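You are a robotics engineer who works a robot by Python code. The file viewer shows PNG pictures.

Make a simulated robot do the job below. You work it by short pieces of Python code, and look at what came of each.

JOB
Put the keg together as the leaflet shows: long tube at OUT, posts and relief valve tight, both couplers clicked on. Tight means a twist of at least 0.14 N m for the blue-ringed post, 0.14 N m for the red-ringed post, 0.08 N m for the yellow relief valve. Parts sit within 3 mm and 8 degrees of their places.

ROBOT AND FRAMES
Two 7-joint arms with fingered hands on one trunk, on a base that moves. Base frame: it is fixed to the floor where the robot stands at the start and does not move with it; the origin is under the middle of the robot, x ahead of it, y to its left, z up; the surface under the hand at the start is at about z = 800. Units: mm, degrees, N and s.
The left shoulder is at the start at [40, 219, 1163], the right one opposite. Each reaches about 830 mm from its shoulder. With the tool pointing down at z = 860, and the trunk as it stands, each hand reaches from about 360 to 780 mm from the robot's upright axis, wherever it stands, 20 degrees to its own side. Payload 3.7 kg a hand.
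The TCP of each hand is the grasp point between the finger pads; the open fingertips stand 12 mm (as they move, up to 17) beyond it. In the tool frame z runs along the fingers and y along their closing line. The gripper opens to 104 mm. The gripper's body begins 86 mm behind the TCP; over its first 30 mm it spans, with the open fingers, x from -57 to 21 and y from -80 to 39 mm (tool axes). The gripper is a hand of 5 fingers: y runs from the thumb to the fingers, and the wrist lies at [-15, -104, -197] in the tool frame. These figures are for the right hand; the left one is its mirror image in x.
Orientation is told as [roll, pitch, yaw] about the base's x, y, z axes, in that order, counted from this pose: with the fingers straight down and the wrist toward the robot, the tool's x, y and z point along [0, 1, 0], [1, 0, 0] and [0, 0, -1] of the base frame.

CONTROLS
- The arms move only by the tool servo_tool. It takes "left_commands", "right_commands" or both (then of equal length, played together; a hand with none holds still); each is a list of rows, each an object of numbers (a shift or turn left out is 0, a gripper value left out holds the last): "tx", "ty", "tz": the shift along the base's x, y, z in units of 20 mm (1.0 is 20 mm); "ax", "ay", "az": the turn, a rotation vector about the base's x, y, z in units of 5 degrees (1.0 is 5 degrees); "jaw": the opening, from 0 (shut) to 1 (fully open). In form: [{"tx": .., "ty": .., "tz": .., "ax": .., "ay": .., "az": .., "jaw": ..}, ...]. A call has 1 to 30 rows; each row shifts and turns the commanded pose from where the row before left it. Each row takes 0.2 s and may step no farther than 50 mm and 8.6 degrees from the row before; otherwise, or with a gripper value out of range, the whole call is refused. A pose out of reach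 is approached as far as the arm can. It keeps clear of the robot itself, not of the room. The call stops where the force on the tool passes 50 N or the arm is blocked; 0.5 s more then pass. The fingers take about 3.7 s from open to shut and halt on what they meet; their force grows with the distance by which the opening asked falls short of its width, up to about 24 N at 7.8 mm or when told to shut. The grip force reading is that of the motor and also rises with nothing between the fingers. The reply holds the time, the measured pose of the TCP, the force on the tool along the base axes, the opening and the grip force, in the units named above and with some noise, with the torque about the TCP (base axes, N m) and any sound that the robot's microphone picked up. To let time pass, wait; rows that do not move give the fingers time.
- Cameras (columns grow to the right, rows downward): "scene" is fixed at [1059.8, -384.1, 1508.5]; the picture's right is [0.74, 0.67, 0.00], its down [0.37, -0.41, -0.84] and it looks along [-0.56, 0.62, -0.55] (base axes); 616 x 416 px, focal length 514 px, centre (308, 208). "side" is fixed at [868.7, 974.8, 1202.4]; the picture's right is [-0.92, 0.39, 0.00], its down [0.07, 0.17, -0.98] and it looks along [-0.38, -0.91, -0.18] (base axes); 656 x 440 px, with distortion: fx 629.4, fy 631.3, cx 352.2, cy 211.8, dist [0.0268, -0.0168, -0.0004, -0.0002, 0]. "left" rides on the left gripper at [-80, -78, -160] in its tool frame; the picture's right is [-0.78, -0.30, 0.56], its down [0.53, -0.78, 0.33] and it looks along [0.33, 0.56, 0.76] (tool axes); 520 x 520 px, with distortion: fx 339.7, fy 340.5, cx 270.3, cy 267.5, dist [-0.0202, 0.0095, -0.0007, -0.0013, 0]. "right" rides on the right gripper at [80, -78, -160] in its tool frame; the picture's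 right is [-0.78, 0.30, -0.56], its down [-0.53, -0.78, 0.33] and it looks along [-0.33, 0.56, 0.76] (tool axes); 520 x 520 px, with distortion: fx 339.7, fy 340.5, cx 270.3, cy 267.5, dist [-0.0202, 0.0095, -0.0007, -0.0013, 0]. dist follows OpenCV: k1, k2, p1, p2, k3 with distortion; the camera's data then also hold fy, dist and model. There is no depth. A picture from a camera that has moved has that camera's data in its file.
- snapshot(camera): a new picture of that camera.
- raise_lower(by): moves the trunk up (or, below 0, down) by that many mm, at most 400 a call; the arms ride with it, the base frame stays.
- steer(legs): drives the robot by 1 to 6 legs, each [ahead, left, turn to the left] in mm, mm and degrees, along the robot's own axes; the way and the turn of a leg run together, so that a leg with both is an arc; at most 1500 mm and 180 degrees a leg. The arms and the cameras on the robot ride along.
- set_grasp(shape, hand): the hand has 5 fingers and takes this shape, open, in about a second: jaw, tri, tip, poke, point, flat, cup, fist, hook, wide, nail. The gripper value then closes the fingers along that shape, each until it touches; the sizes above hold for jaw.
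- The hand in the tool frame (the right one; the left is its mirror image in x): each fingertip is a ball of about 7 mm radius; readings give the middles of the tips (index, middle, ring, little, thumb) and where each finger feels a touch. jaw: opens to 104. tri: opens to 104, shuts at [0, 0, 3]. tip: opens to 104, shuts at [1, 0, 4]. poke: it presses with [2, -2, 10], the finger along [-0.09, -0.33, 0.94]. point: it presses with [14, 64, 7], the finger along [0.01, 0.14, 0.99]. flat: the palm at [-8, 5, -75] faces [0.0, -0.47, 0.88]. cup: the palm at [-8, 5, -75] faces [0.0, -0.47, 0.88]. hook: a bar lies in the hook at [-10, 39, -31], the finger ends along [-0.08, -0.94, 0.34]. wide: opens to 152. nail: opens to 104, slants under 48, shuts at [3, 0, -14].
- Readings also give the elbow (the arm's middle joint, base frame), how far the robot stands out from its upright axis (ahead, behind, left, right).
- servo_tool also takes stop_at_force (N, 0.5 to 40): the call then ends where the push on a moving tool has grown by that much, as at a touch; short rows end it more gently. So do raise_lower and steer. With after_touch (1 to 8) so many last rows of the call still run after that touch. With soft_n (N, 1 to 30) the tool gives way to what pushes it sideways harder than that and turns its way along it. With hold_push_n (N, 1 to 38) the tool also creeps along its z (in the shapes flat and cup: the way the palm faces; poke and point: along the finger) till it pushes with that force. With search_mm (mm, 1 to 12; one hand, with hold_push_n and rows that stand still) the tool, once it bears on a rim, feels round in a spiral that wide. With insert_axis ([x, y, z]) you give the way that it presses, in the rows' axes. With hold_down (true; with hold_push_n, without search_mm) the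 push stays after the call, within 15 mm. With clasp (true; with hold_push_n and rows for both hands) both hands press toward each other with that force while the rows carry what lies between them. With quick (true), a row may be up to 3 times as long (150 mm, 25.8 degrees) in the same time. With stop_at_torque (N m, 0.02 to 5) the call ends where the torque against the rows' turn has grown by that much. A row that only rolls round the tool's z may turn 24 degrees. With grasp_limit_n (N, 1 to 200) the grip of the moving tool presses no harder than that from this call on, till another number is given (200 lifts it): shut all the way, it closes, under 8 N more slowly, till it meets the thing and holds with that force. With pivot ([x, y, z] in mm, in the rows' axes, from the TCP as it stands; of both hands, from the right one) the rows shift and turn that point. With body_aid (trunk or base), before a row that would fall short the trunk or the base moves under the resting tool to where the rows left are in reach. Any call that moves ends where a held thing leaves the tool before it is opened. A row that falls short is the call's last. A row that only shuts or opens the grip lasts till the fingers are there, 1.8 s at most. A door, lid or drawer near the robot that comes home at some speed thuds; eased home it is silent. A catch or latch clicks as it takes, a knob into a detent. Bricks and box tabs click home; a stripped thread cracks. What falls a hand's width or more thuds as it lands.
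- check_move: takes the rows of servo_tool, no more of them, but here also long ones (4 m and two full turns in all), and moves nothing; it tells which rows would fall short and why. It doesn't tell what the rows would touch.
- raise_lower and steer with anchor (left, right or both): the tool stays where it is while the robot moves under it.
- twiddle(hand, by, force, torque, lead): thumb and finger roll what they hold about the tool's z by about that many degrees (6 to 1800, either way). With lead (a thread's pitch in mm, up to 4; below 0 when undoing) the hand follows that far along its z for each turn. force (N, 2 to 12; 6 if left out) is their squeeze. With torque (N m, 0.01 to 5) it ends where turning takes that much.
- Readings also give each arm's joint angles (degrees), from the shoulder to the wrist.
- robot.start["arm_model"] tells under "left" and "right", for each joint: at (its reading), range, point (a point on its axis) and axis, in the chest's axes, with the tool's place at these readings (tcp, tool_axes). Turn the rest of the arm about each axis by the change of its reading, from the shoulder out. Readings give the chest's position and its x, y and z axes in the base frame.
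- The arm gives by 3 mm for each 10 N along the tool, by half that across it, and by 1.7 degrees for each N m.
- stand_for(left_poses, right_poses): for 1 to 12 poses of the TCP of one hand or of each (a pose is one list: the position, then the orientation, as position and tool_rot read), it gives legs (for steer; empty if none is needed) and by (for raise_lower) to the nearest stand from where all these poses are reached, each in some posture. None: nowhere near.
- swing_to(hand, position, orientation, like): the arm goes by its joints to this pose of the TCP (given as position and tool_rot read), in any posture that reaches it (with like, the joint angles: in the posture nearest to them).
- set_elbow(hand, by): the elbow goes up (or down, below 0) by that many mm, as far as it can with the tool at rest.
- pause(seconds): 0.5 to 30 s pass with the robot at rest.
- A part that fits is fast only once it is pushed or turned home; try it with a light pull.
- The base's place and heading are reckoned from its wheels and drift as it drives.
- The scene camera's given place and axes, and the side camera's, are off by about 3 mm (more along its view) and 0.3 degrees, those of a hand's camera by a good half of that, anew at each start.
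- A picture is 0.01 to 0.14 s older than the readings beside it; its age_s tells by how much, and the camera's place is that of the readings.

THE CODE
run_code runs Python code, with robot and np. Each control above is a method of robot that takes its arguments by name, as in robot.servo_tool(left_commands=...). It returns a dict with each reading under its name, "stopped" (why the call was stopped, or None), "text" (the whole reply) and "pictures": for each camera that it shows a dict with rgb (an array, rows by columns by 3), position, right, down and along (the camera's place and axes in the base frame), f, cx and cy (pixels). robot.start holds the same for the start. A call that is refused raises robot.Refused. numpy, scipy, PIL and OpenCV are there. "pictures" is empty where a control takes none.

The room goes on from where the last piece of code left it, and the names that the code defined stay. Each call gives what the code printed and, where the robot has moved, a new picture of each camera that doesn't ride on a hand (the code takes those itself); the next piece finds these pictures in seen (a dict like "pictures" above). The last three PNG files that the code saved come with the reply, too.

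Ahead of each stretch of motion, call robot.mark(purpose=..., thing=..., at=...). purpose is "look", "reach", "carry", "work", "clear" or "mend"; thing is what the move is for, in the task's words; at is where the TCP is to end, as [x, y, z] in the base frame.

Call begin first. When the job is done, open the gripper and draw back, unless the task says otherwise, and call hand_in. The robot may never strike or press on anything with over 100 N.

Request:
begin()

```text
The code runs in /workdir/runs/start0.
time_s: 0.0
left_position: [467.3, 328.2, 1130.6]
left_tool_rot: [-0.1, 0.1, 0.0]
left_ft_force: [0.2, 0.2, 0.0]
left_ft_torque: [-0.03, 0.02, 0.0]
left_finger_gap: 103.3
left_grasp_force: 0.1
left_shape: jaw
left_fingertips: [[-6.1, 58.1, 3.7], [11.2, 59.5, 4.8], [28.4, 59.9, 0.0], [42.9, 56.9, -18.8], [0.5, -59.2, 1.9]]
left_joint angles: [69.9, 58.0, -28.1, 110.5, 67.4, -106.9, 33.7]
left_elbow: [211.6, 481.6, 1119.4]
right_position: [465.3, -164.3, 1095.8]
right_tool_rot: [0.0, 0.0, 0.0]
right_ft_force: [1.0, -0.2, -0.1]
right_ft_torque: [0.0, -0.01, -0.01]
right_finger_gap: 103.7
right_grasp_force: 0.0
right_shape: jaw
right_fingertips: [[5.5, 57.4, 2.8], [-11.1, 59.2, 3.4], [-27.2, 59.5, 0.0], [-43.0, 57.3, -18.7], [0.1, -59.8, 1.2]]
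right_joint angles: [74.1, 36.2, -41.7, 118.6, 56.3, -115.3, 56.6]
right_elbow: [298.0, -395.5, 1105.5]
trunk travel left (down, up): [-400.0, 71.0]
robot x, y, heading: [-0.2, 0.1, -0.1]
stands out: [543.0, 343.0, 563.0, 471.0]
chest position: [2.9, 0.5, 1162.1]
chest axes: [[1.0, 0.0, -0.0021], [0.0, 1.0, -0.0007], [0.0021, 0.0007, 1.0]]
at 0 s; pictures: scene, side
```

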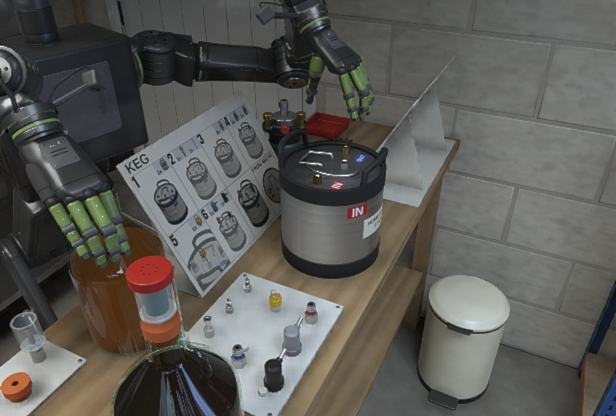

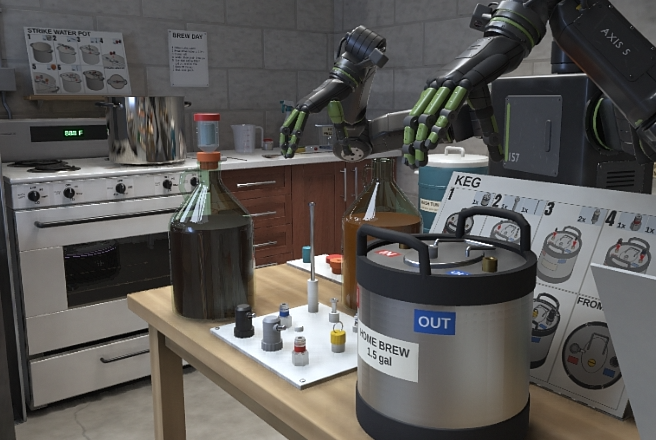

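```python
from PIL import Image
import cv2, json, os
print(robot.start.keys())
P={}
for c in ['scene','side','left','right']:
    r=robot.snapshot(camera=c)
    P[c]=r['pictures'][c]
    print(c,{k:(v if k!='rgb' else v.shape) for k,v in P[c].items()})
def save(pic,name,box=None,s=2):
    im=Image.fromarray(pic['rgb'] if isinstance(pic,dict) else pic)
    if box: im=im.crop(box)
    im=im.resize((int(im.width*s),int(im.height*s)),Image.LANCZOS)
    im.save(name)
save(P['scene'],'a.png',(110,80,300,310),5)
save(P['left'],'l.png',s=2)
save(P['right'],'r.png',s=2)
print(robot.start['arm_model'])
```

```text
dict_keys(['stopped', 'text', 'time_s', 'left_position', 'left_tool_rot', 'left_ft_force', 'left_ft_torque', 'left_finger_gap', 'left_grasp_force', 'left_shape', 'left_fingertips', 'left_joint angles', 'left_elbow', 'right_position', 'right_tool_rot', 'right_ft_force', 'right_ft_torque', 'right_finger_gap', 'right_grasp_force', 'right_shape', 'right_fingertips', 'right_joint angles', 'right_elbow', 'trunk travel left (down, up)', 'robot x, y, heading', 'stands out', 'chest position', 'chest axes', 'pictures', 'arm_model'])
scene {'position': array([1059.8, -384.1, 1508.5]), 'right': array([0.7399, 0.6727, 0.    ]), 'down': array([ 0.3696, -0.4066, -0.8355]), 'along': array([-0.562 ,  0.6182, -0.5495]), 'f': 513.8, 'cx': 308.0, 'cy': 208.0, 'age_s': 0.094, 'rgb': (416, 616, 3)}
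side {'position': array([ 868.7,  974.8, 1202.4]), 'right': array([-0.9229,  0.385 ,  0.    ]), 'down': array([ 0.0697,  0.1671, -0.9835]), 'along': array([-0.3787, -0.9077, -0.181 ]), 'f': 629.4, 'cx': 352.2, 'cy': 211.8, 'fy': 631.3, 'dist': array([ 0.0268, -0.0168, -0.0004, -0.0002,  0.    ]), 'model': 'radial', 'age_s': 0.095, 'rgb': (440, 656, 3)}
left {'position': array([ 390.5,  246.8, 1291. ]), 'right': array([-0.297 , -0.7756, -0.557 ]), 'down': array([-0.777 ,  0.5353, -0.3312]), 'along': array([ 0.555 ,  0.3344, -0.7616]), 'f': 339.7, 'cx': 270.3, 'cy': 267.5, 'fy': 340.5, 'dist': array([-0.0202,  0.0095, -0.0007, -0.0013,  0.    ]), 'model': 'radial', 'age_s': 0.023, 'rgb': (520, 520, 3)}
right {'position': array([ 386. ,  -84.3, 1255.7]), 'right': array([ 0.2961, -0.7765,  0.5561]), 'down': array([-0.778 , -0.5339, -0.3312]), 'along': array([ 0.5541, -0.3346, -0.7622]), 'f': 339.7, 'cx': 270.3, 'cy': 267.5, 'fy': 340.5, 'dist': array([-0.0202,  0.0095, -0.0007, -0.0013,  0.    ]), 'model': 'radial', 'age_s': 0.018, 'rgb': (520, 520, 3)}
{'left': {'at': [69.94, 57.98, -28.11, 110.51, 67.45, -106.89, 33.7], 'range': [[-66.0, 170.0], [-23.0, 147.0], [-147.0, 147.0], [2.0, 144.0], [-164.0, 164.0], [-115.0, 115.0], [-172.0, 172.0]], 'point': [[37.6, 149.8, 0.8], [37.6, 218.3, 0.8], [85.0, 299.0, -16.3], [209.2, 482.3, -42.5], [266.3, 446.6, 25.7], [357.6, 340.8, 167.5], [390.9, 340.8, 123.7]], 'axis': [[0.0, -1.0, -0.0007], [0.341, -0.0007, 0.9401], [-0.4984, -0.848, 0.1802], [0.5424, -0.4671, -0.6982], [-0.4588, 0.5316, -0.712], [-0.4419, -0.8317, -0.3362], [-0.6044, -0.0009, 0.7967]], 'slides': [False, False, False, False, False, False, False], 'tcp': [462.7, 326.0, -29.4], 'tool_axes': [[-0.0002, 1.0, 0.001], [1.0, 0.0002, 0.0032], [0.0032, 0.001, -1.0]]}, 'right':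 {'at': [74.09, 36.16, -41.74, 118.58, 56.34, -115.32, 56.61], 'range': [[-66.0, 170.0], [-23.0, 147.0], [-147.0, 147.0], [2.0, 144.0], [-164.0, 164.0], [-115.0, 115.0], [-172.0, 172.0]], 'point': [[37.6, -151.5, 0.6], [37.6, -220.0, 0.5], [111.5, -276.1, -20.4], [295.7, -396.4, -57.1], [327.8, -330.9, 5.1], [355.4, -180.9, 133.0], [388.7, -180.8, 89.1]], 'axis': [[0.0, -1.0, -0.0007], [-0.2721, 0.0007, -0.9623], [0.7769, -0.5899, -0.2201], [-0.2425, -0.603, 0.76], [0.1386, 0.7538, 0.6423], [0.6648, -0.5515, 0.5039], [0.6043, 0.0005, -0.7968]], 'slides': [False, False, False, False, False, False, False], 'tcp': [460.5, -165.7, -63.9], 'tool_axes': [[0.0008, 1.0, 0.0012], [1.0, -0.0008, 0.0031], [0.0031, 0.0012, -1.0]]}}
at 0 s; pictures: a.png, l.png, r.png
```

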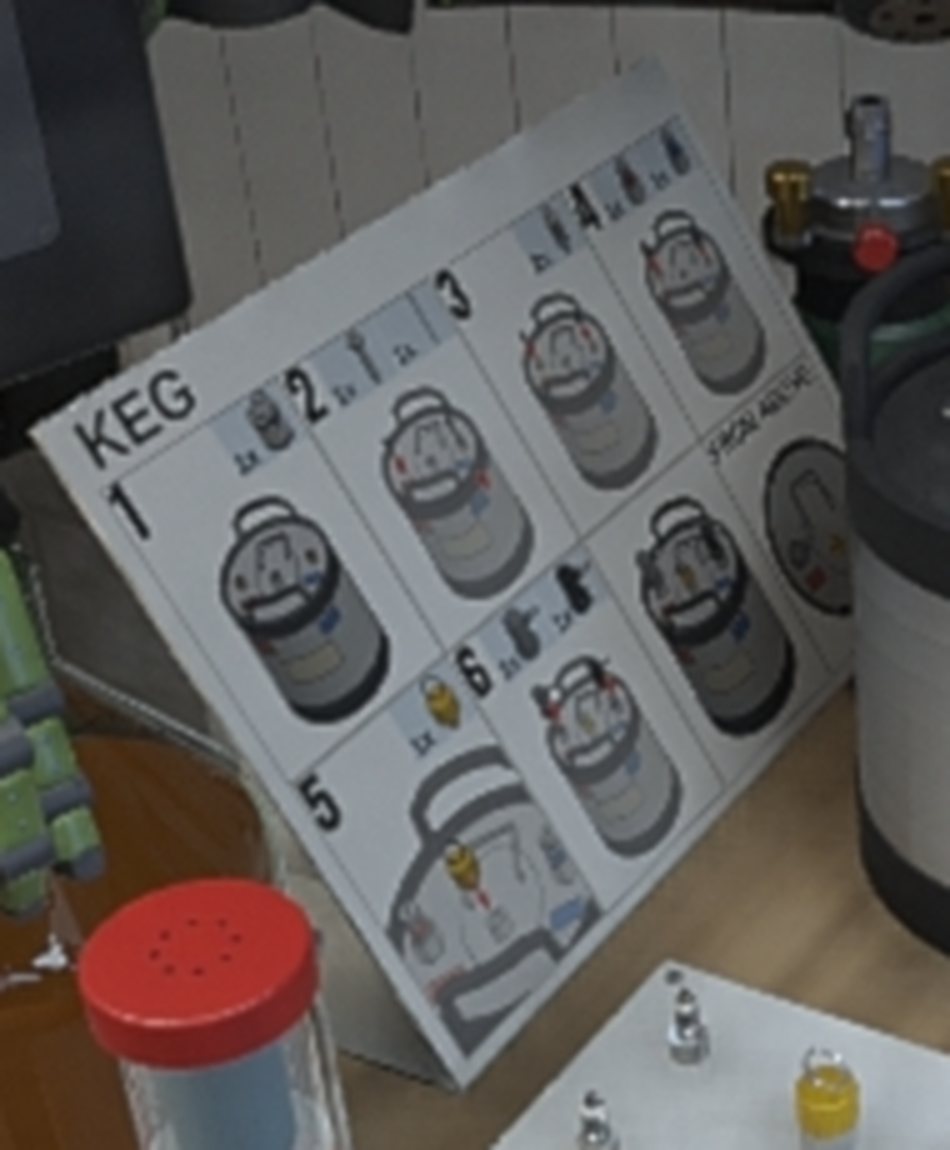

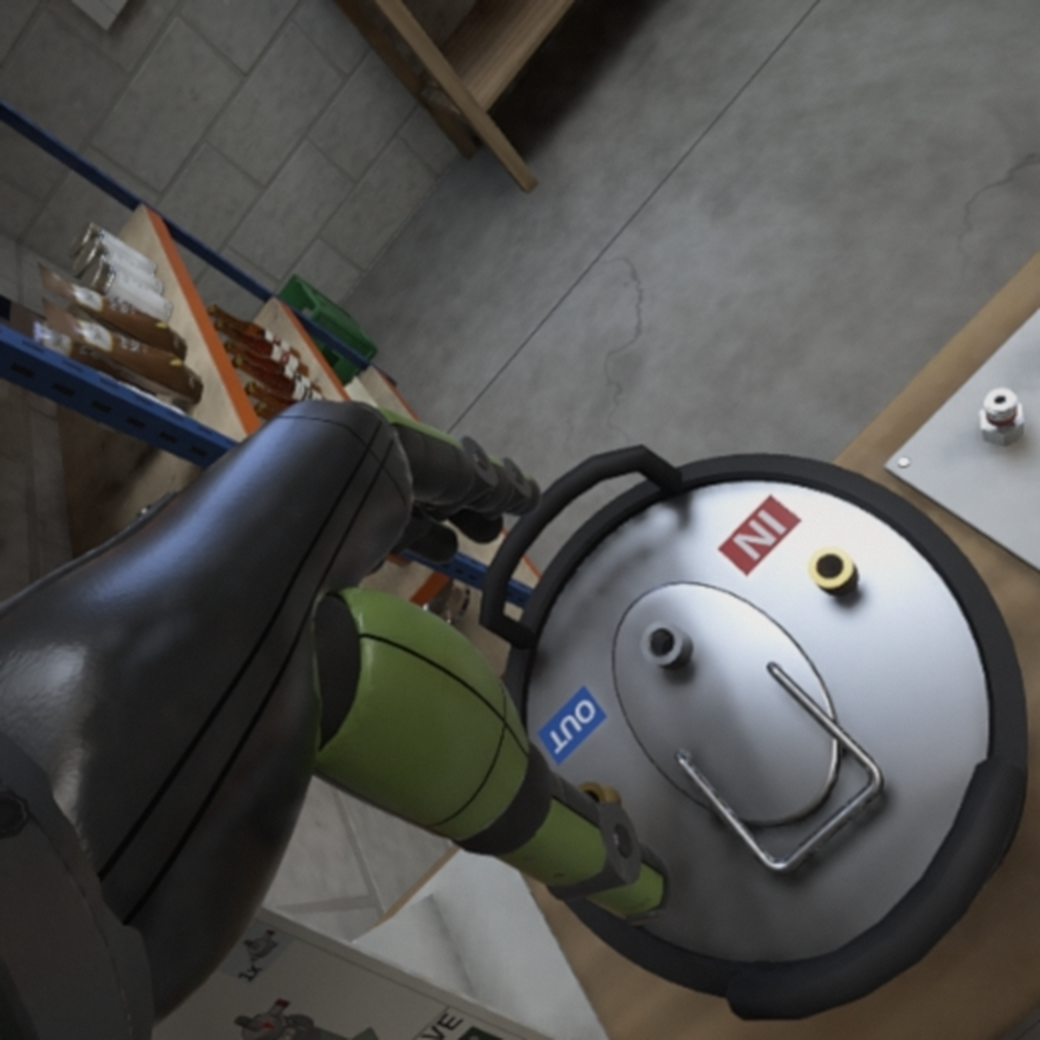

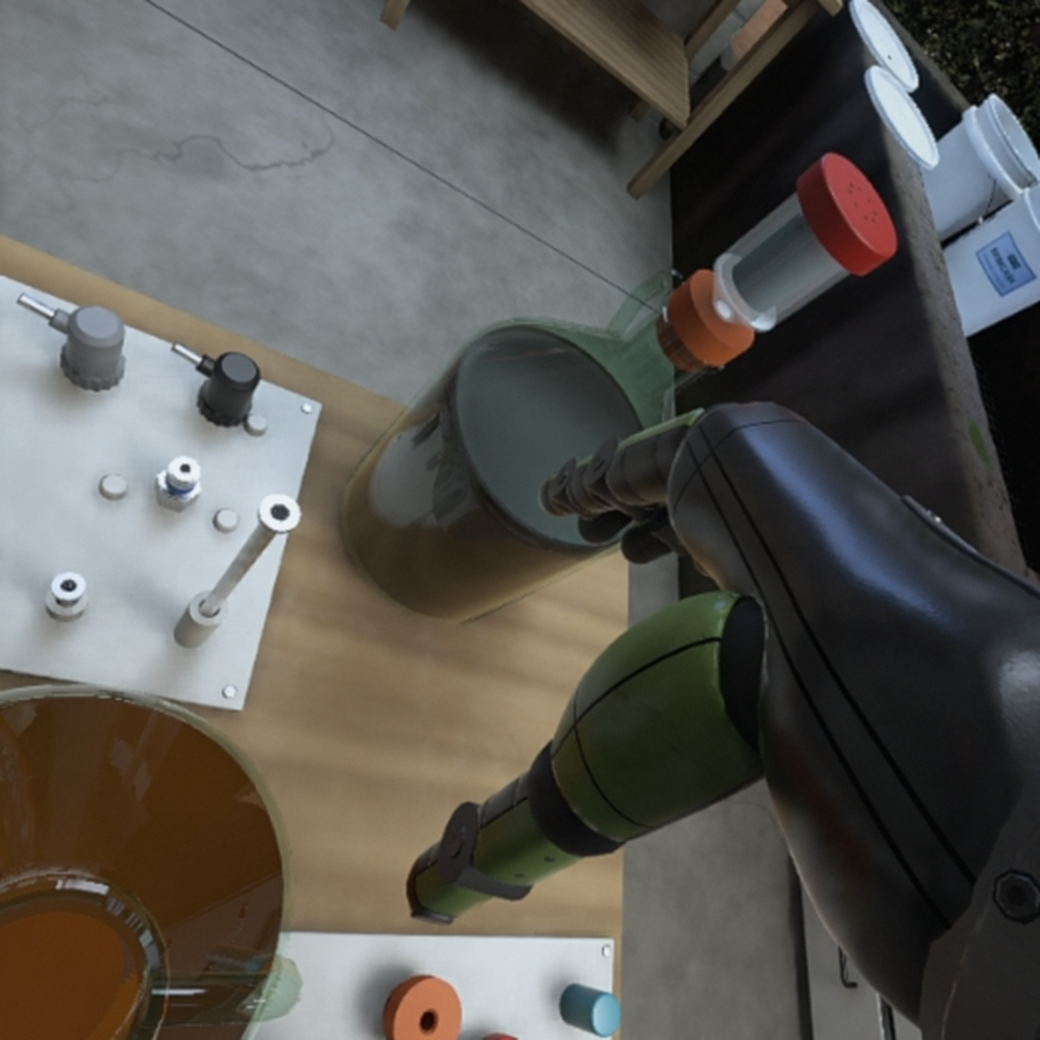

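```python
def avg(c,n=6):
    ps=[robot.snapshot(camera=c)['pictures'][c] for i in range(n)]
    p=dict(ps[-1]); p['rgb']=np.mean([q['rgb'].astype(float) for q in ps],0).round().astype(np.uint8)
    for k in ['position','right','down','along']:
        p[k]=np.mean([q[k] for q in ps],0)
    return p
S0={c:avg(c,10) for c in ['scene','side','left','right']}
save(S0['side'],'a.png',(430,160,656,420),5)
save(S0['side'],'b.png',(195,185,385,395),6)
save(S0['scene'],'c.png',(180,260,350,416),7)
```

```text
at 0 s; pictures: a.png, b.png, c.png
```

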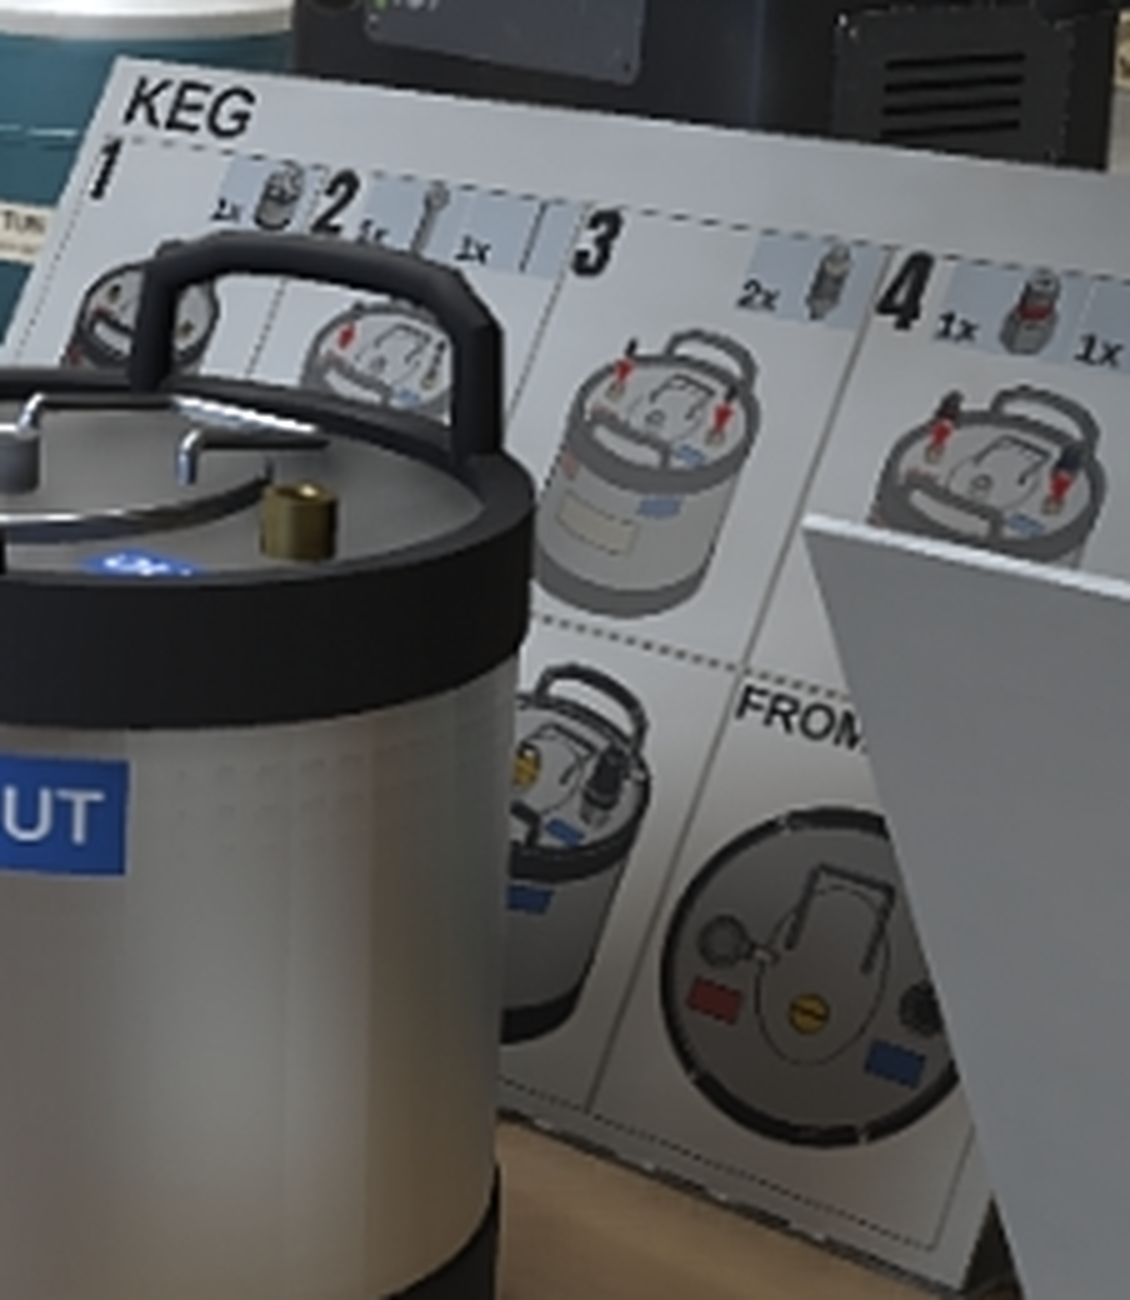

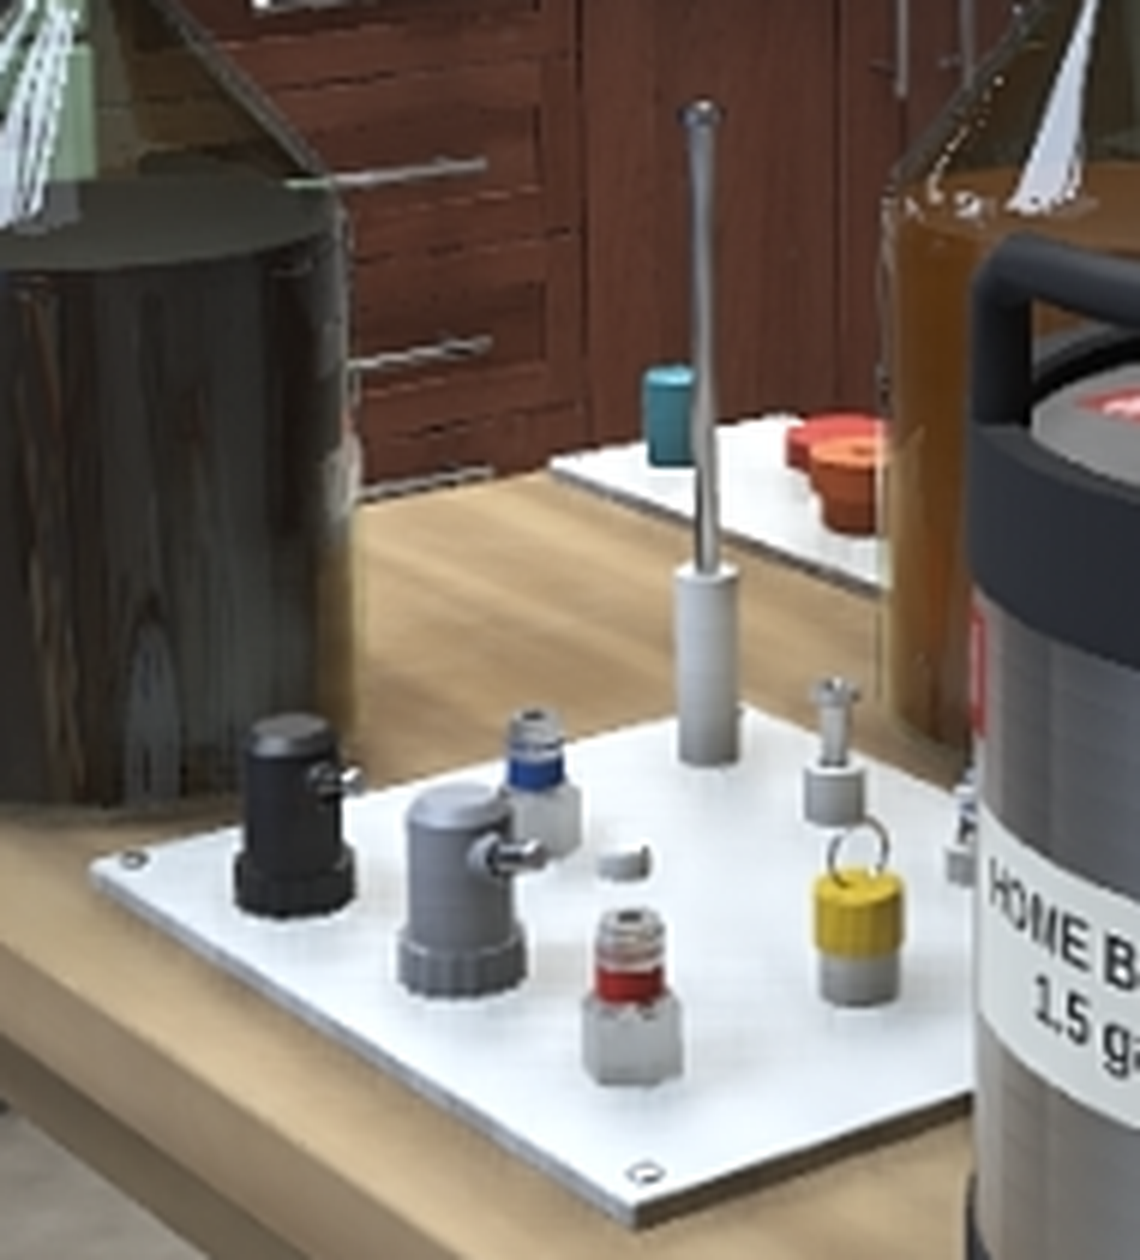

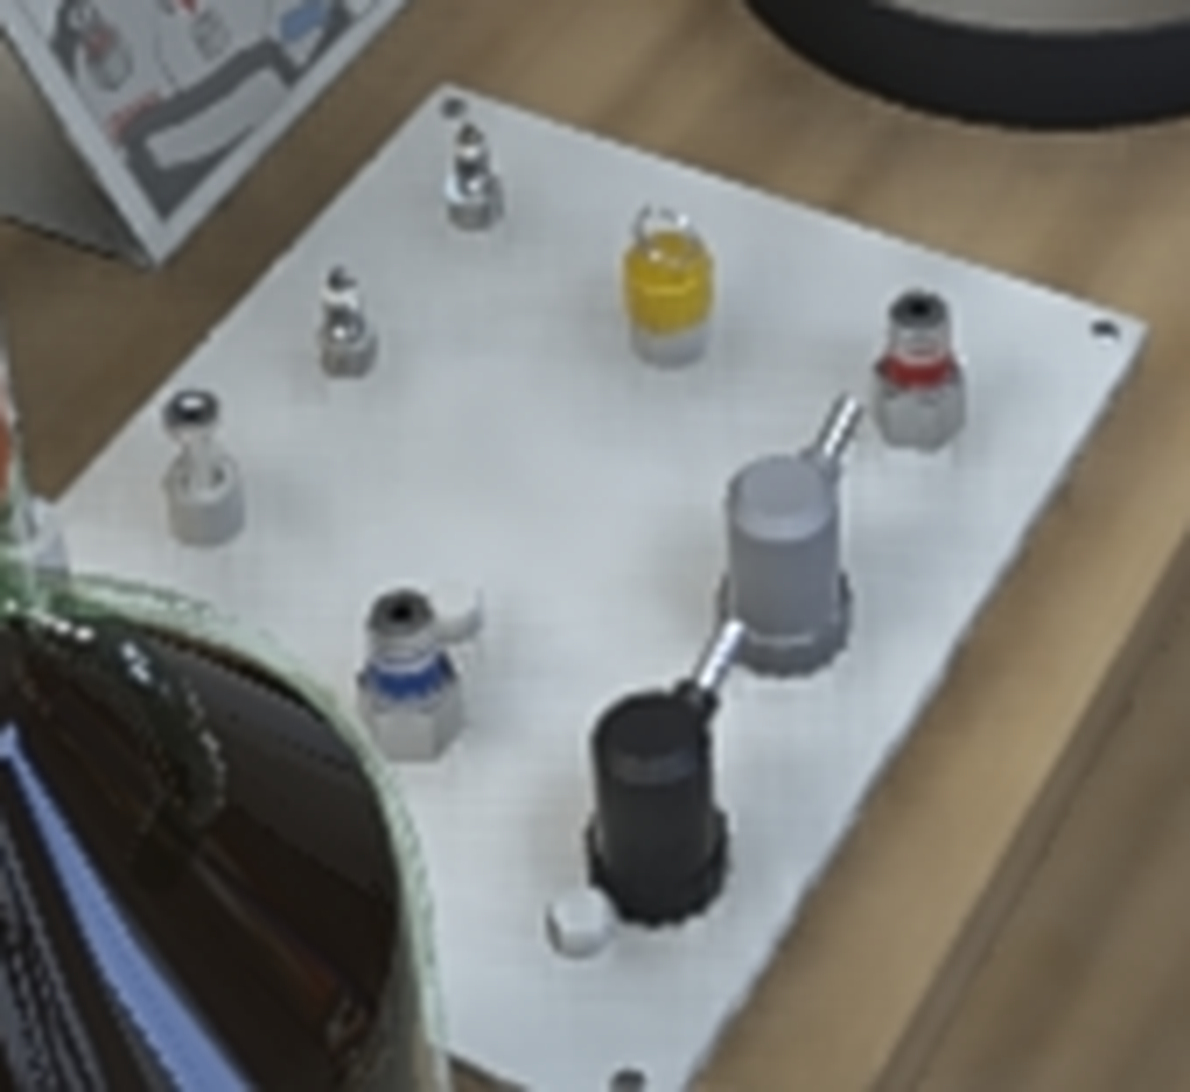

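```python
# rectify leaflet from scene
src=np.float32([[110+30/5,80+432/5],[110+652/5,80+55/5],[293,207],[110+458/5,80+1092/5]])
dst=np.float32([[0,0],[1500,0],[1500,1050],[0,1050]])
H=cv2.getPerspectiveTransform(src-0.5,dst)
w=cv2.warpPerspective(S0['scene']['rgb'],H,(1500,1050),flags=cv2.INTER_LANCZOS4)
w=np.clip(w.astype(float)*1.7,0,255).astype(np.uint8)
Image.fromarray(w).save('a.png')
save(S0['scene'],'b.png',(270,115,400,230),9)
save(S0['side'],'c.png',(345,195,545,315),7)
```

```text
at 0 s; pictures: a.png, b.png, c.png
```

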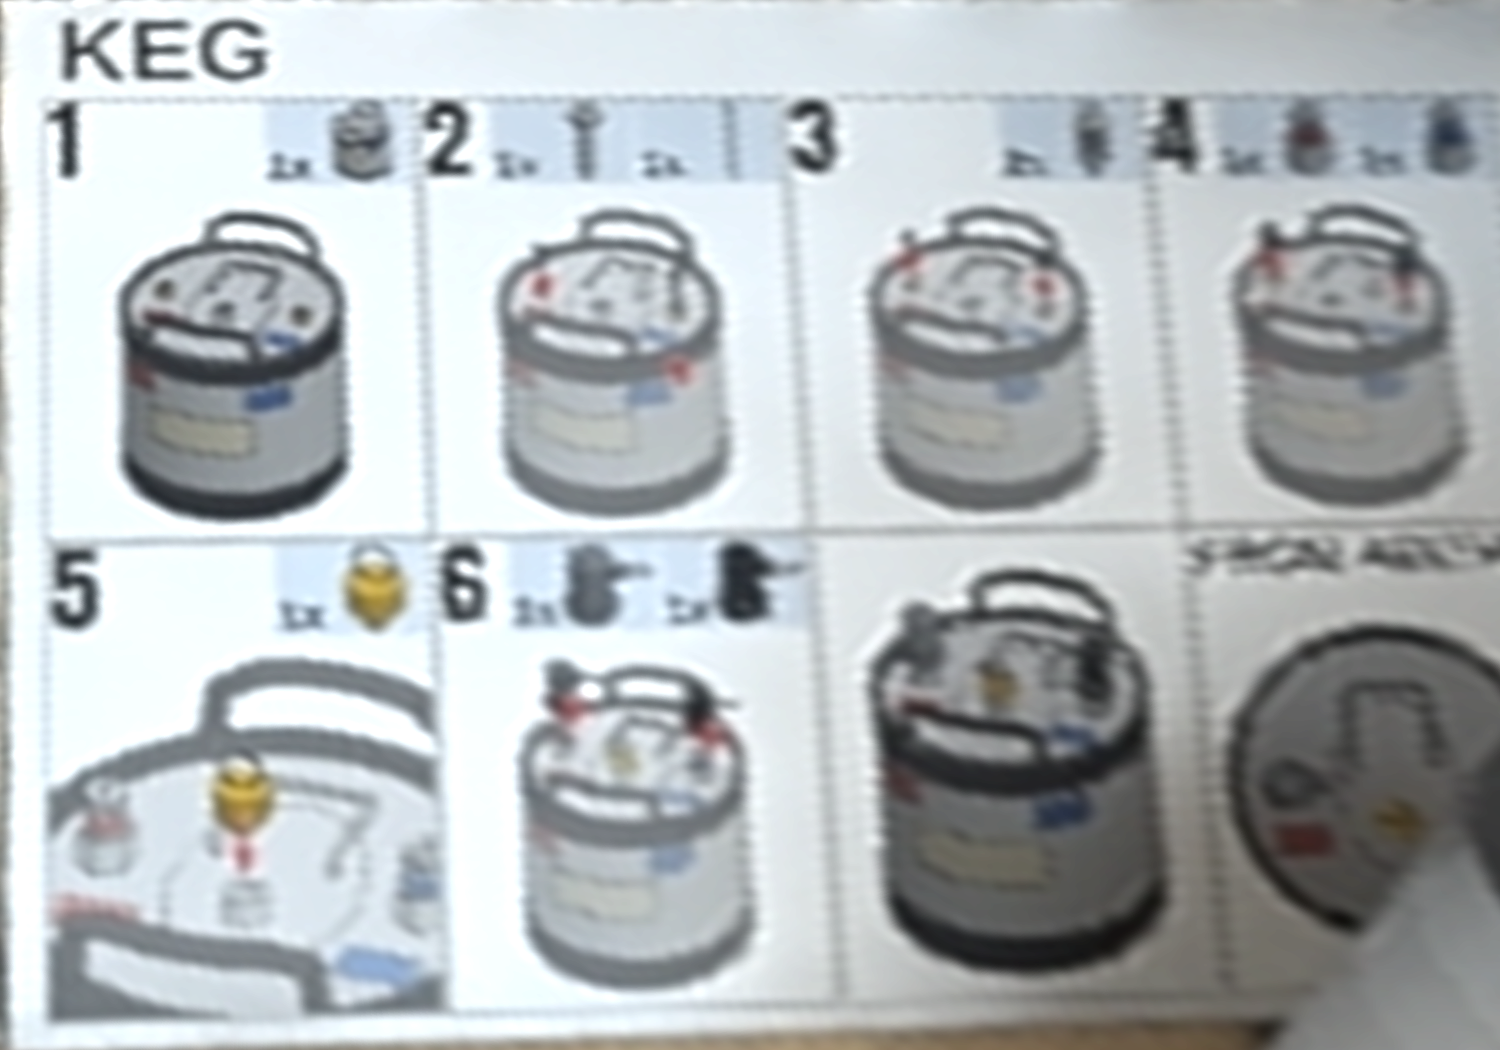

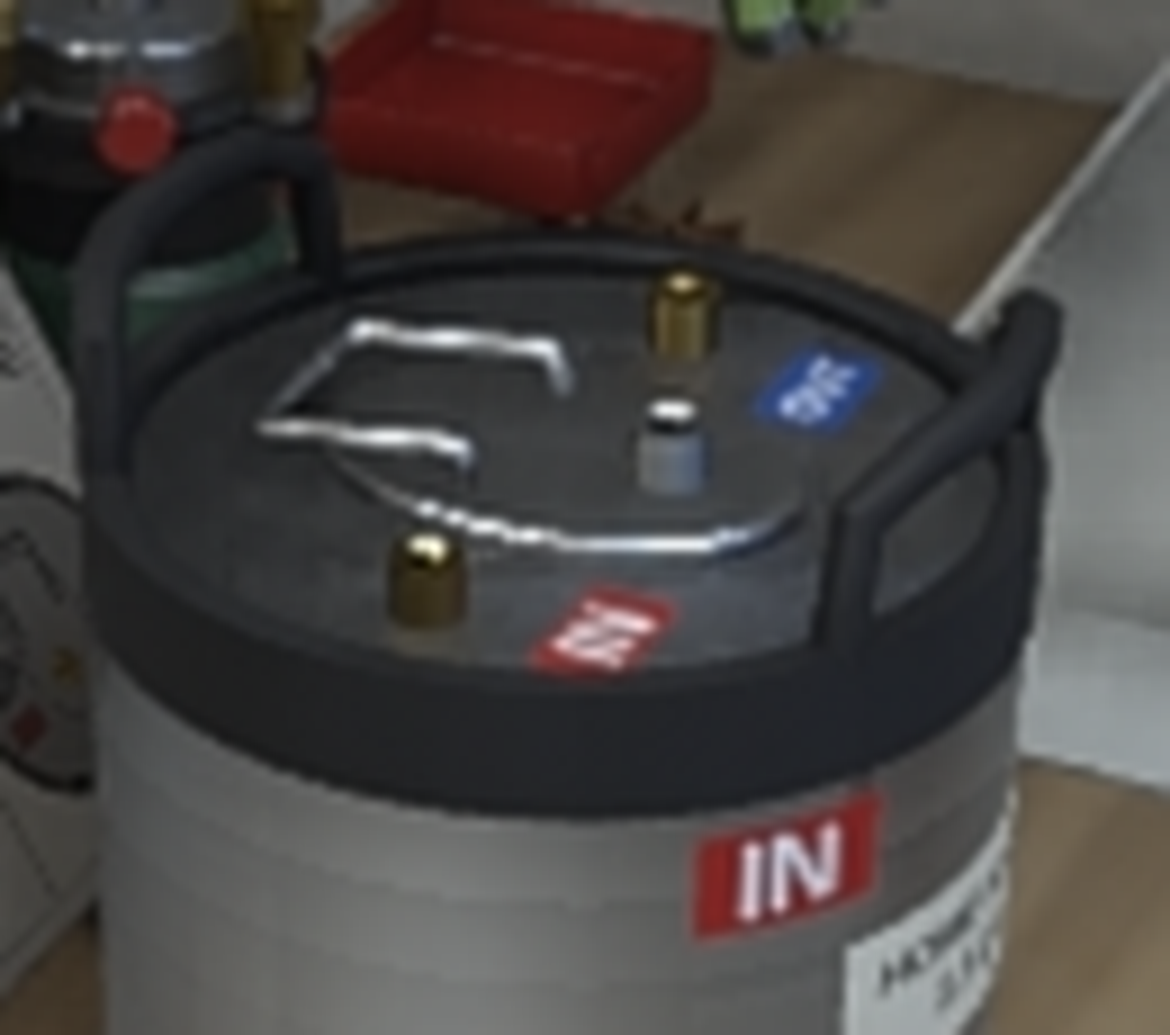

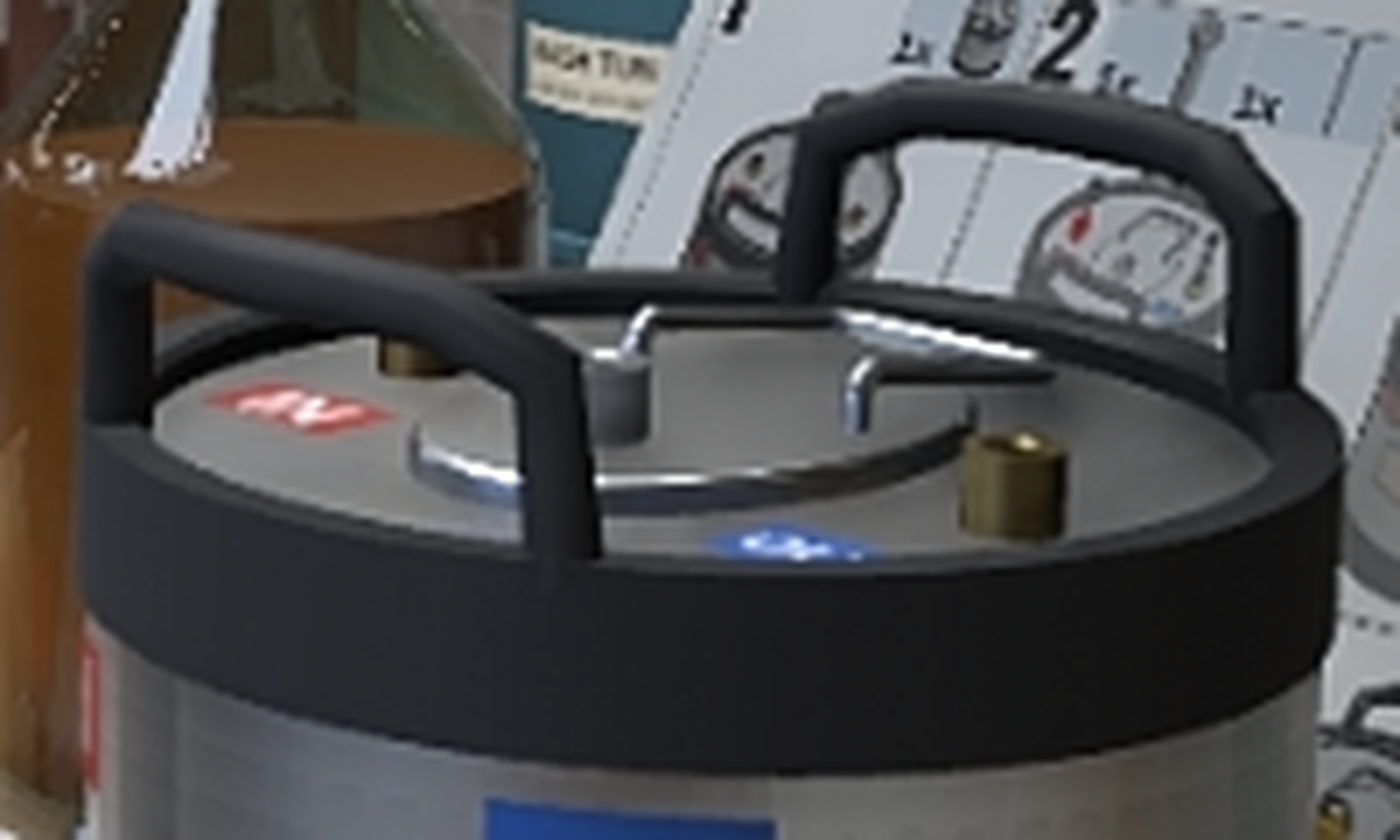

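```python
from PIL import ImageDraw
def K(p): return np.array([[p['f'],0,p['cx']],[0,p.get('fy',p['f']),p['cy']],[0,0,1.]])
def D(p): return np.array(p.get('dist',np.zeros(5)),float)
def RC(p): return np.array([p['right'],p['down'],p['along']],float)
# pixel convention: continuous coords, pixel centre at +0.5
OFF=0.0
def ray(p,uv):
    x=cv2.undistortPoints(np.array([[[uv[0]-OFF,uv[1]-OFF]]],float),K(p),D(p))[0,0]
    d=RC(p).T@np.array([x[0],x[1],1]); return np.array(p['position'],float),d/np.linalg.norm(d)
def proj(p,X):
    X=np.atleast_2d(np.array(X,float)); c=(X-p['position'])@RC(p).T
    uv=cv2.projectPoints(c,np.zeros(3),np.zeros(3),K(p),D(p))[0][:,0]+OFF
    return uv if len(uv)>1 else uv[0]
def tri(*obs):
    A=np.zeros((3,3));b=np.zeros(3);rs=[ray(p,uv) for p,uv in obs]
    for o,d in rs:
        M=np.eye(3)-np.outer(d,d);A+=M;b+=M@o
    X=np.linalg.solve(A,b)
    return X.round(1),[round(float(np.linalg.norm(np.cross(X-o,d))),1) for o,d in rs]
def onz(p,uv,z):
    o,d=ray(p,uv); return (o+d*(z-o[2])/d[2]).round(1)
def zoom(p,name,box,s,step=10,pts=None,gain=1.0):
    a=np.clip(p['rgb'].astype(float)*gain,0,255).astype(np.uint8)
    im=Image.fromarray(a).crop(box); im=im.resize((im.width*s,im.height*s),Image.BICUBIC)
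    d=ImageDraw.Draw(im)
    for u in range((box[0]//step+1)*step,box[2],step):
        x=(u-box[0])*s; d.line([x,0,x,8],fill=(255,255,0)); d.text((x+2,8),str(u),fill=(255,255,0))
        for v in range((box[1]//step+1)*step,box[3],step):
            y=(v-box[1])*s; d.ellipse([x-1,y-1,x+1,y+1],fill=(0,255,255))
    for v in range((box[1]//step+1)*step,box[3],step):
        y=(v-box[1])*s; d.line([0,y,8,y],fill=(255,255,0)); d.text((10,y-5),str(v),fill=(255,255,0))
    if pts is not None:
        for u,v in np.atleast_2d(proj(p,pts)):
            x=(u-box[0])*s;y=(v-box[1])*s; d.ellipse([x-2,y-2,x+2,y+2],fill=(255,0,255))
    if name: im.save(name)
    return im
zoom(S0['left'],'a.png',(280,180,520,420),5)
zoom(S0['right'],'b.png',(0,130,180,370),5)
```

```text
at 0 s; pictures: a.png, b.png
```

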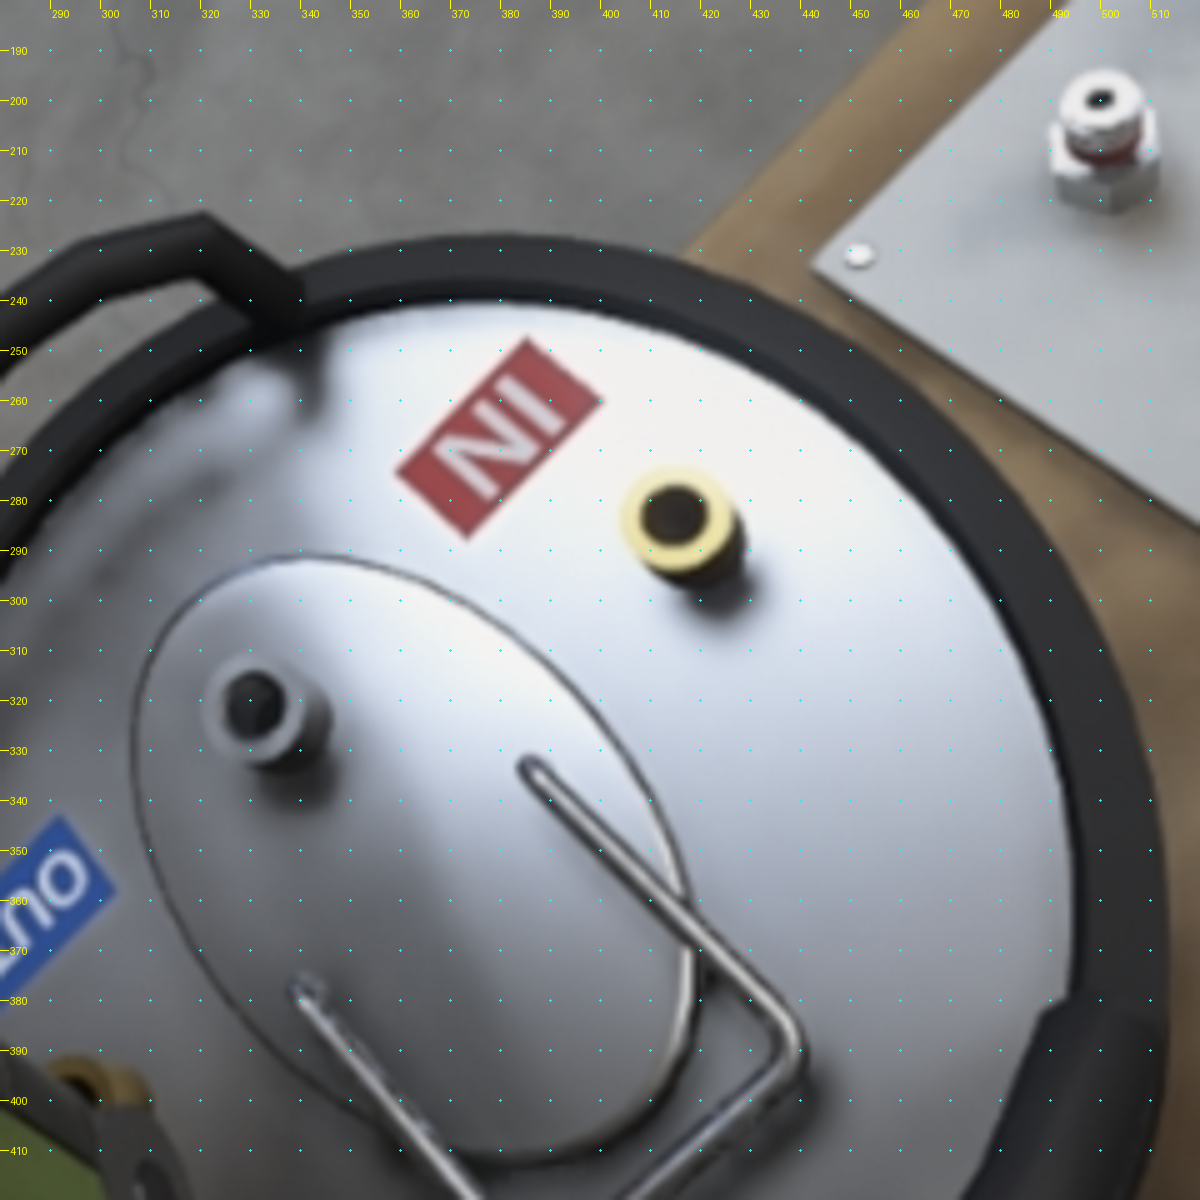

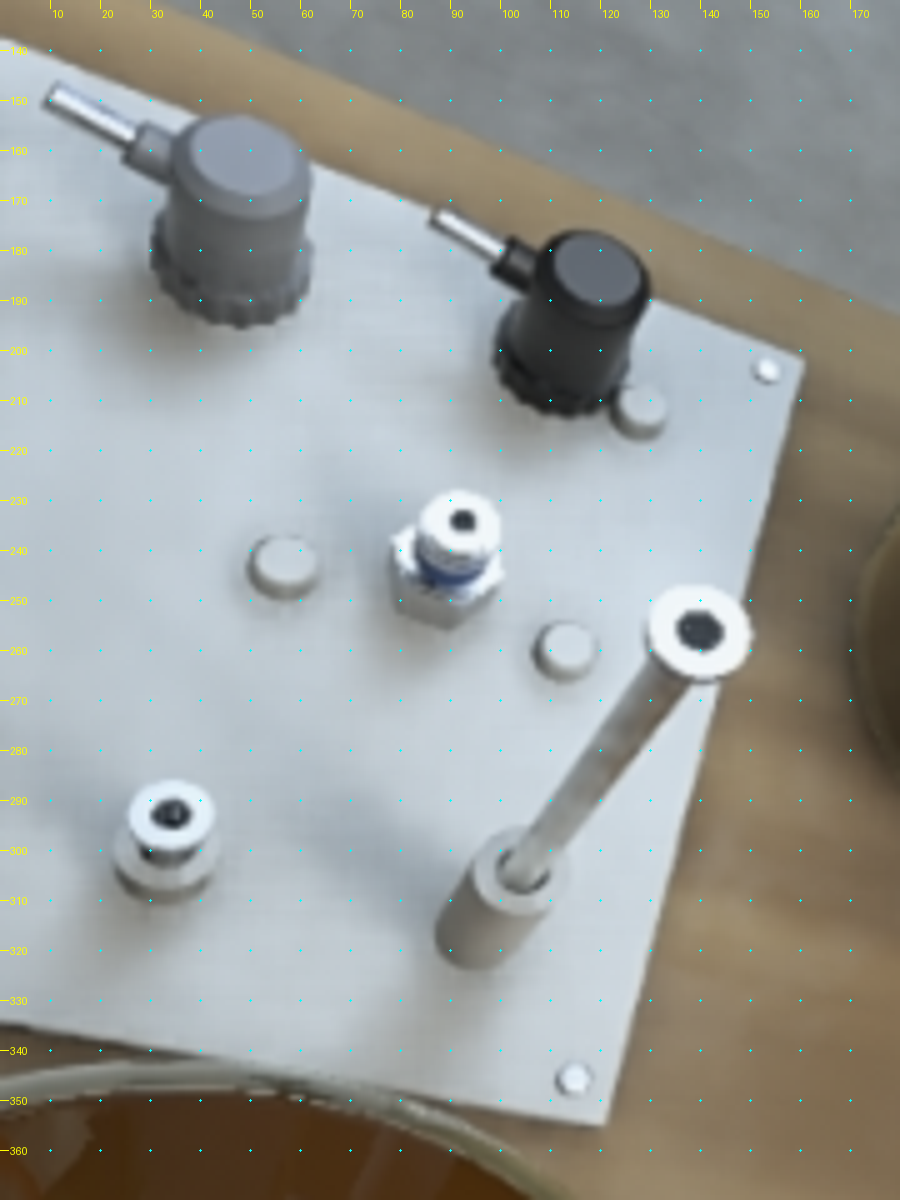

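```python
from scipy.optimize import least_squares
from scipy.spatial.transform import Rotation as Ro
sc=lambda x,y:(180+x/7,260+y/7); sk=lambda x,y:(270+x/9,115+y/9); sd=lambda x,y:(195+x/6,185+y/6); sdk=lambda x,y:(345+x/7,195+y/7)
OBS={
'red':{'scene':sc(918,309),'side':sd(630,916),'left':(500,199.8)},
'blue':{'scene':sc(401,611),'side':sd(535,716),'right':(92.5,234.1)},
'short':{'scene':sc(191,408),'side':sd(835,685),'right':(34.2,292.8)},
'long':{'side':sd(702,108),'right':(140,256)},
'gray':{'scene':sc(782,487),'side':sd(459,800),'right':(48.6,161)},
'black':{'scene':sc(650,725),'side':sd(291,727),'right':(119,184)},
'sA':{'scene':sc(1104,329),'side':sd(645,1172),'left':(451.8,231)},
'cA':{'scene':sc(1148,325),'side':sd(635,1208),'left':(442,233.2)},
'sB':{'scene':sc(628,1080),'side':sd(133,858),'right':(153.4,203.8)},
'cB':{'side':sd(88,868),'right':(161,202.5)},
'cC':{'side':sd(745,703),'right':(121,354.8)},
'IN':{'scene':sk(427,549),'left':(415,283.4)},
'OUT':{'scene':sk(684,285),'side':sdk(1015,443)},
'REL':{'scene':sk(672,412),'side':sdk(612,357),'left':(330.8,321.2)},
'l1':{'scene':sk(590,583),'left':(373.4,288),'side':sdk(400,415)},
'l2':{'scene':sk(680,598),'left':(358.8,274.4),'side':sdk(335,437)},
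'l3':{'scene':sk(530,665),'left':(401,260.2),'side':sdk(262,382)},
'valve':{'scene':sc(668,262),'side':sd(858,883)},
'longholder':{'side':sd(707,572),'right':(104.5,304)},
}
for k,o in OBS.items(): print(k,tri(*[(S0[c],uv) for c,uv in o.items()]))
def adj(p,x):
    q=dict(p); q['position']=p['position']+x[:3]; R=Ro.from_rotvec(np.radians(x[3:6])).as_matrix()
    for k in ['right','down','along']: q[k]=R@p[k]
    return q
cams=['scene','side','left','right']; names=list(OBS)
X0=np.array([tri(*[(S0[c],uv) for c,uv in OBS[k].items()])[0] for k in names])
def res(x):
    r=[];C={c:adj(S0[c],x[6*i:6*i+6]) for i,c in enumerate(cams)}
    for i,c in enumerate(cams):
        s=1 if i<2 else 0.6
        r+=list(x[6*i:6*i+3]/(2.5*s))+list(x[6*i+3:6*i+6]/(0.25*s))
    X=x[24:].reshape(-1,3)
    for k,Xk in zip(names,X):
        for c,uv in OBS[k].items(): r+=list((proj(C[c],Xk)-uv)/0.4)
    return np.array(r)
sol=least_squares(res,np.r_[np.zeros(24),X0.ravel()])
print(sol.cost,sol.x[:24].reshape(4,6).round(2))
W=dict(zip(names,sol.x[24:].reshape(-1,3)))
for k in W: print(k,W[k].round(1))
C0={c:adj(S0[c],sol.x[6*i:6*i+6]) for i,c in enumerate(cams)}
```

```text
red (array([600.2, 124.8, 848.8]), [3.5, 1.9, 2.6])
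blue (array([577.2, -32.1, 847.4]), [3.0, 1.6, 2.3])
short (array([487.6, -23.9, 847.5]), [3.2, 1.7, 2.5])
long (array([ 503.8,  -88.9, 1012. ]), [0.1, 0.1])
gray (array([622.9,  51.3, 856.5]), [2.7, 1.9, 2.0])
black (array([650.7, -21. , 857. ]), [3.0, 2.0, 2.1])
sA (array([616.2, 183.3, 809.8]), [3.5, 2.0, 2.6])
cA (array([622.4, 194.6, 807.1]), [3.6, 2.1, 2.8])
sB (array([687.1, -66. , 809. ]), [2.9, 1.4, 2.2])
cB (array([697.4, -75.3, 805.4]), [0.0, 0.0])
cC (array([ 476.2, -137. ,  807.3]), [1.4, 1.4])
IN (array([ 497.4,  256.6, 1019.8]), [3.3, 3.3])
OUT (array([ 458.9,  395.8, 1020.3]), [1.5, 1.5])
REL (array([ 501.1,  333.1, 1024.9]), [4.0, 4.0, 4.3])
l1 (array([ 516.4,  288.7, 1006.2]), [3.0, 2.8, 1.9])
l2 (array([ 534.5,  295.5, 1006.2]), [4.0, 4.2, 3.4])
l3 (array([ 527.2,  255.7, 1005.2]), [3.2, 2.8, 1.5])
valve (array([531.4, 104. , 838.2]), [2.5, 2.5])
longholder (array([504. , -88.7, 867.5]), [0.1, 0.1])
33.67916900968311 [[ 0.35 -1.33 -0.57 -0.13 -0.03  0.2 ]
 [ 1.88 -2.99 -1.79  0.13 -0.12 -0.03]
 [-1.37  1.63  1.55  0.   -0.01  0.17]
 [ 0.57 -0.08 -0.7   0.01 -0.   -0.05]]
red [600.8 123.3 844.9]
blue [577.9 -33.9 843.8]
short [487.9 -25.7 843.6]
long [ 506.3  -89.1 1007.3]
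gray [623.7  49.8 853.4]
black [651.5 -22.7 853.7]
sA [616.7 182.3 806. ]
cA [622.9 193.7 803.3]
sB [688.1 -67.7 805.5]
cB [700.1 -75.4 801.5]
cC [ 478.6 -138.   802.2]
IN [ 495.6  256.3 1016.6]
OUT [ 458.   390.7 1016.6]
REL [ 500.9  332.3 1021.9]
l1 [ 516.5  288.4 1002.8]
l2 [ 534.8  294.6 1002.8]
l3 [ 527.1  255.4 1001.6]
valve [531.1 100.  834. ]
longholder [506.  -88.9 862.7]
at 0 s; pictures: none, as the robot has not moved
```

```python
s,d,l,r_=C0['scene'],C0['side'],C0['left'],C0['right']
TL=tri((s,(116,166.2)),(d,(453.6,171.6)));print('leaflet TL',TL)
print('TR',onz(s,(240.4,91),TL[0][2]),'BL',onz(s,(202,298.4),799),'BR',onz(d,(622,418),799))
print('airlock top',tri((s,(149,270)),(d,(207,115)),(r_,(430,103))))
print('dark base', onz(d,(213,318),799),onz(r_,(215,255),799))
print('leaflet2 corner',tri((s,(377,150)),(d,(590.6,264))), onz(s,(456,57),1075))
print('handle corners',tri((s,sk(850,510)),(d,sdk(115,235)),(l,(320,228))),tri((s,sk(105,260)),(d,sdk(810,140))),tri((s,sk(310,160)),(d,sdk(1260,200))))
zoom(S0['scene'],'a.png',(0,170,200,416),5,gain=1.5)
zoom(S0['side'],'b.png',(160,100,460,330),4,gain=1.3)
```

```text
leaflet TL (array([ 254.7,  -18.8, 1060.2]), [0.4, 0.4])
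TR [ 135.7  382.1 1060.2] BL [399.1  25.1 799. ] BR [273.6 423.5 799. ]
airlock top (array([ 667.3, -199.2, 1164.9]), [1.5, 2.5, 2.3])
dark base [ 682.8 -137.9  799. ] [ 676.4 -186.8  799. ]
leaflet2 corner (array([ 445.7,  504.3, 1004.1]), [38.9, 38.9]) [ 409.3  927.8 1075. ]
handle corners (array([ 576.7,  297.3, 1041.5]), [1.5, 1.1, 1.2]) (array([ 406.6,  254.4, 1046.5]), [8.8, 8.8]) (array([ 378.2,  347. , 1040.6]), [1.7, 1.7])
at 0 s; pictures: a.png, b.png
```

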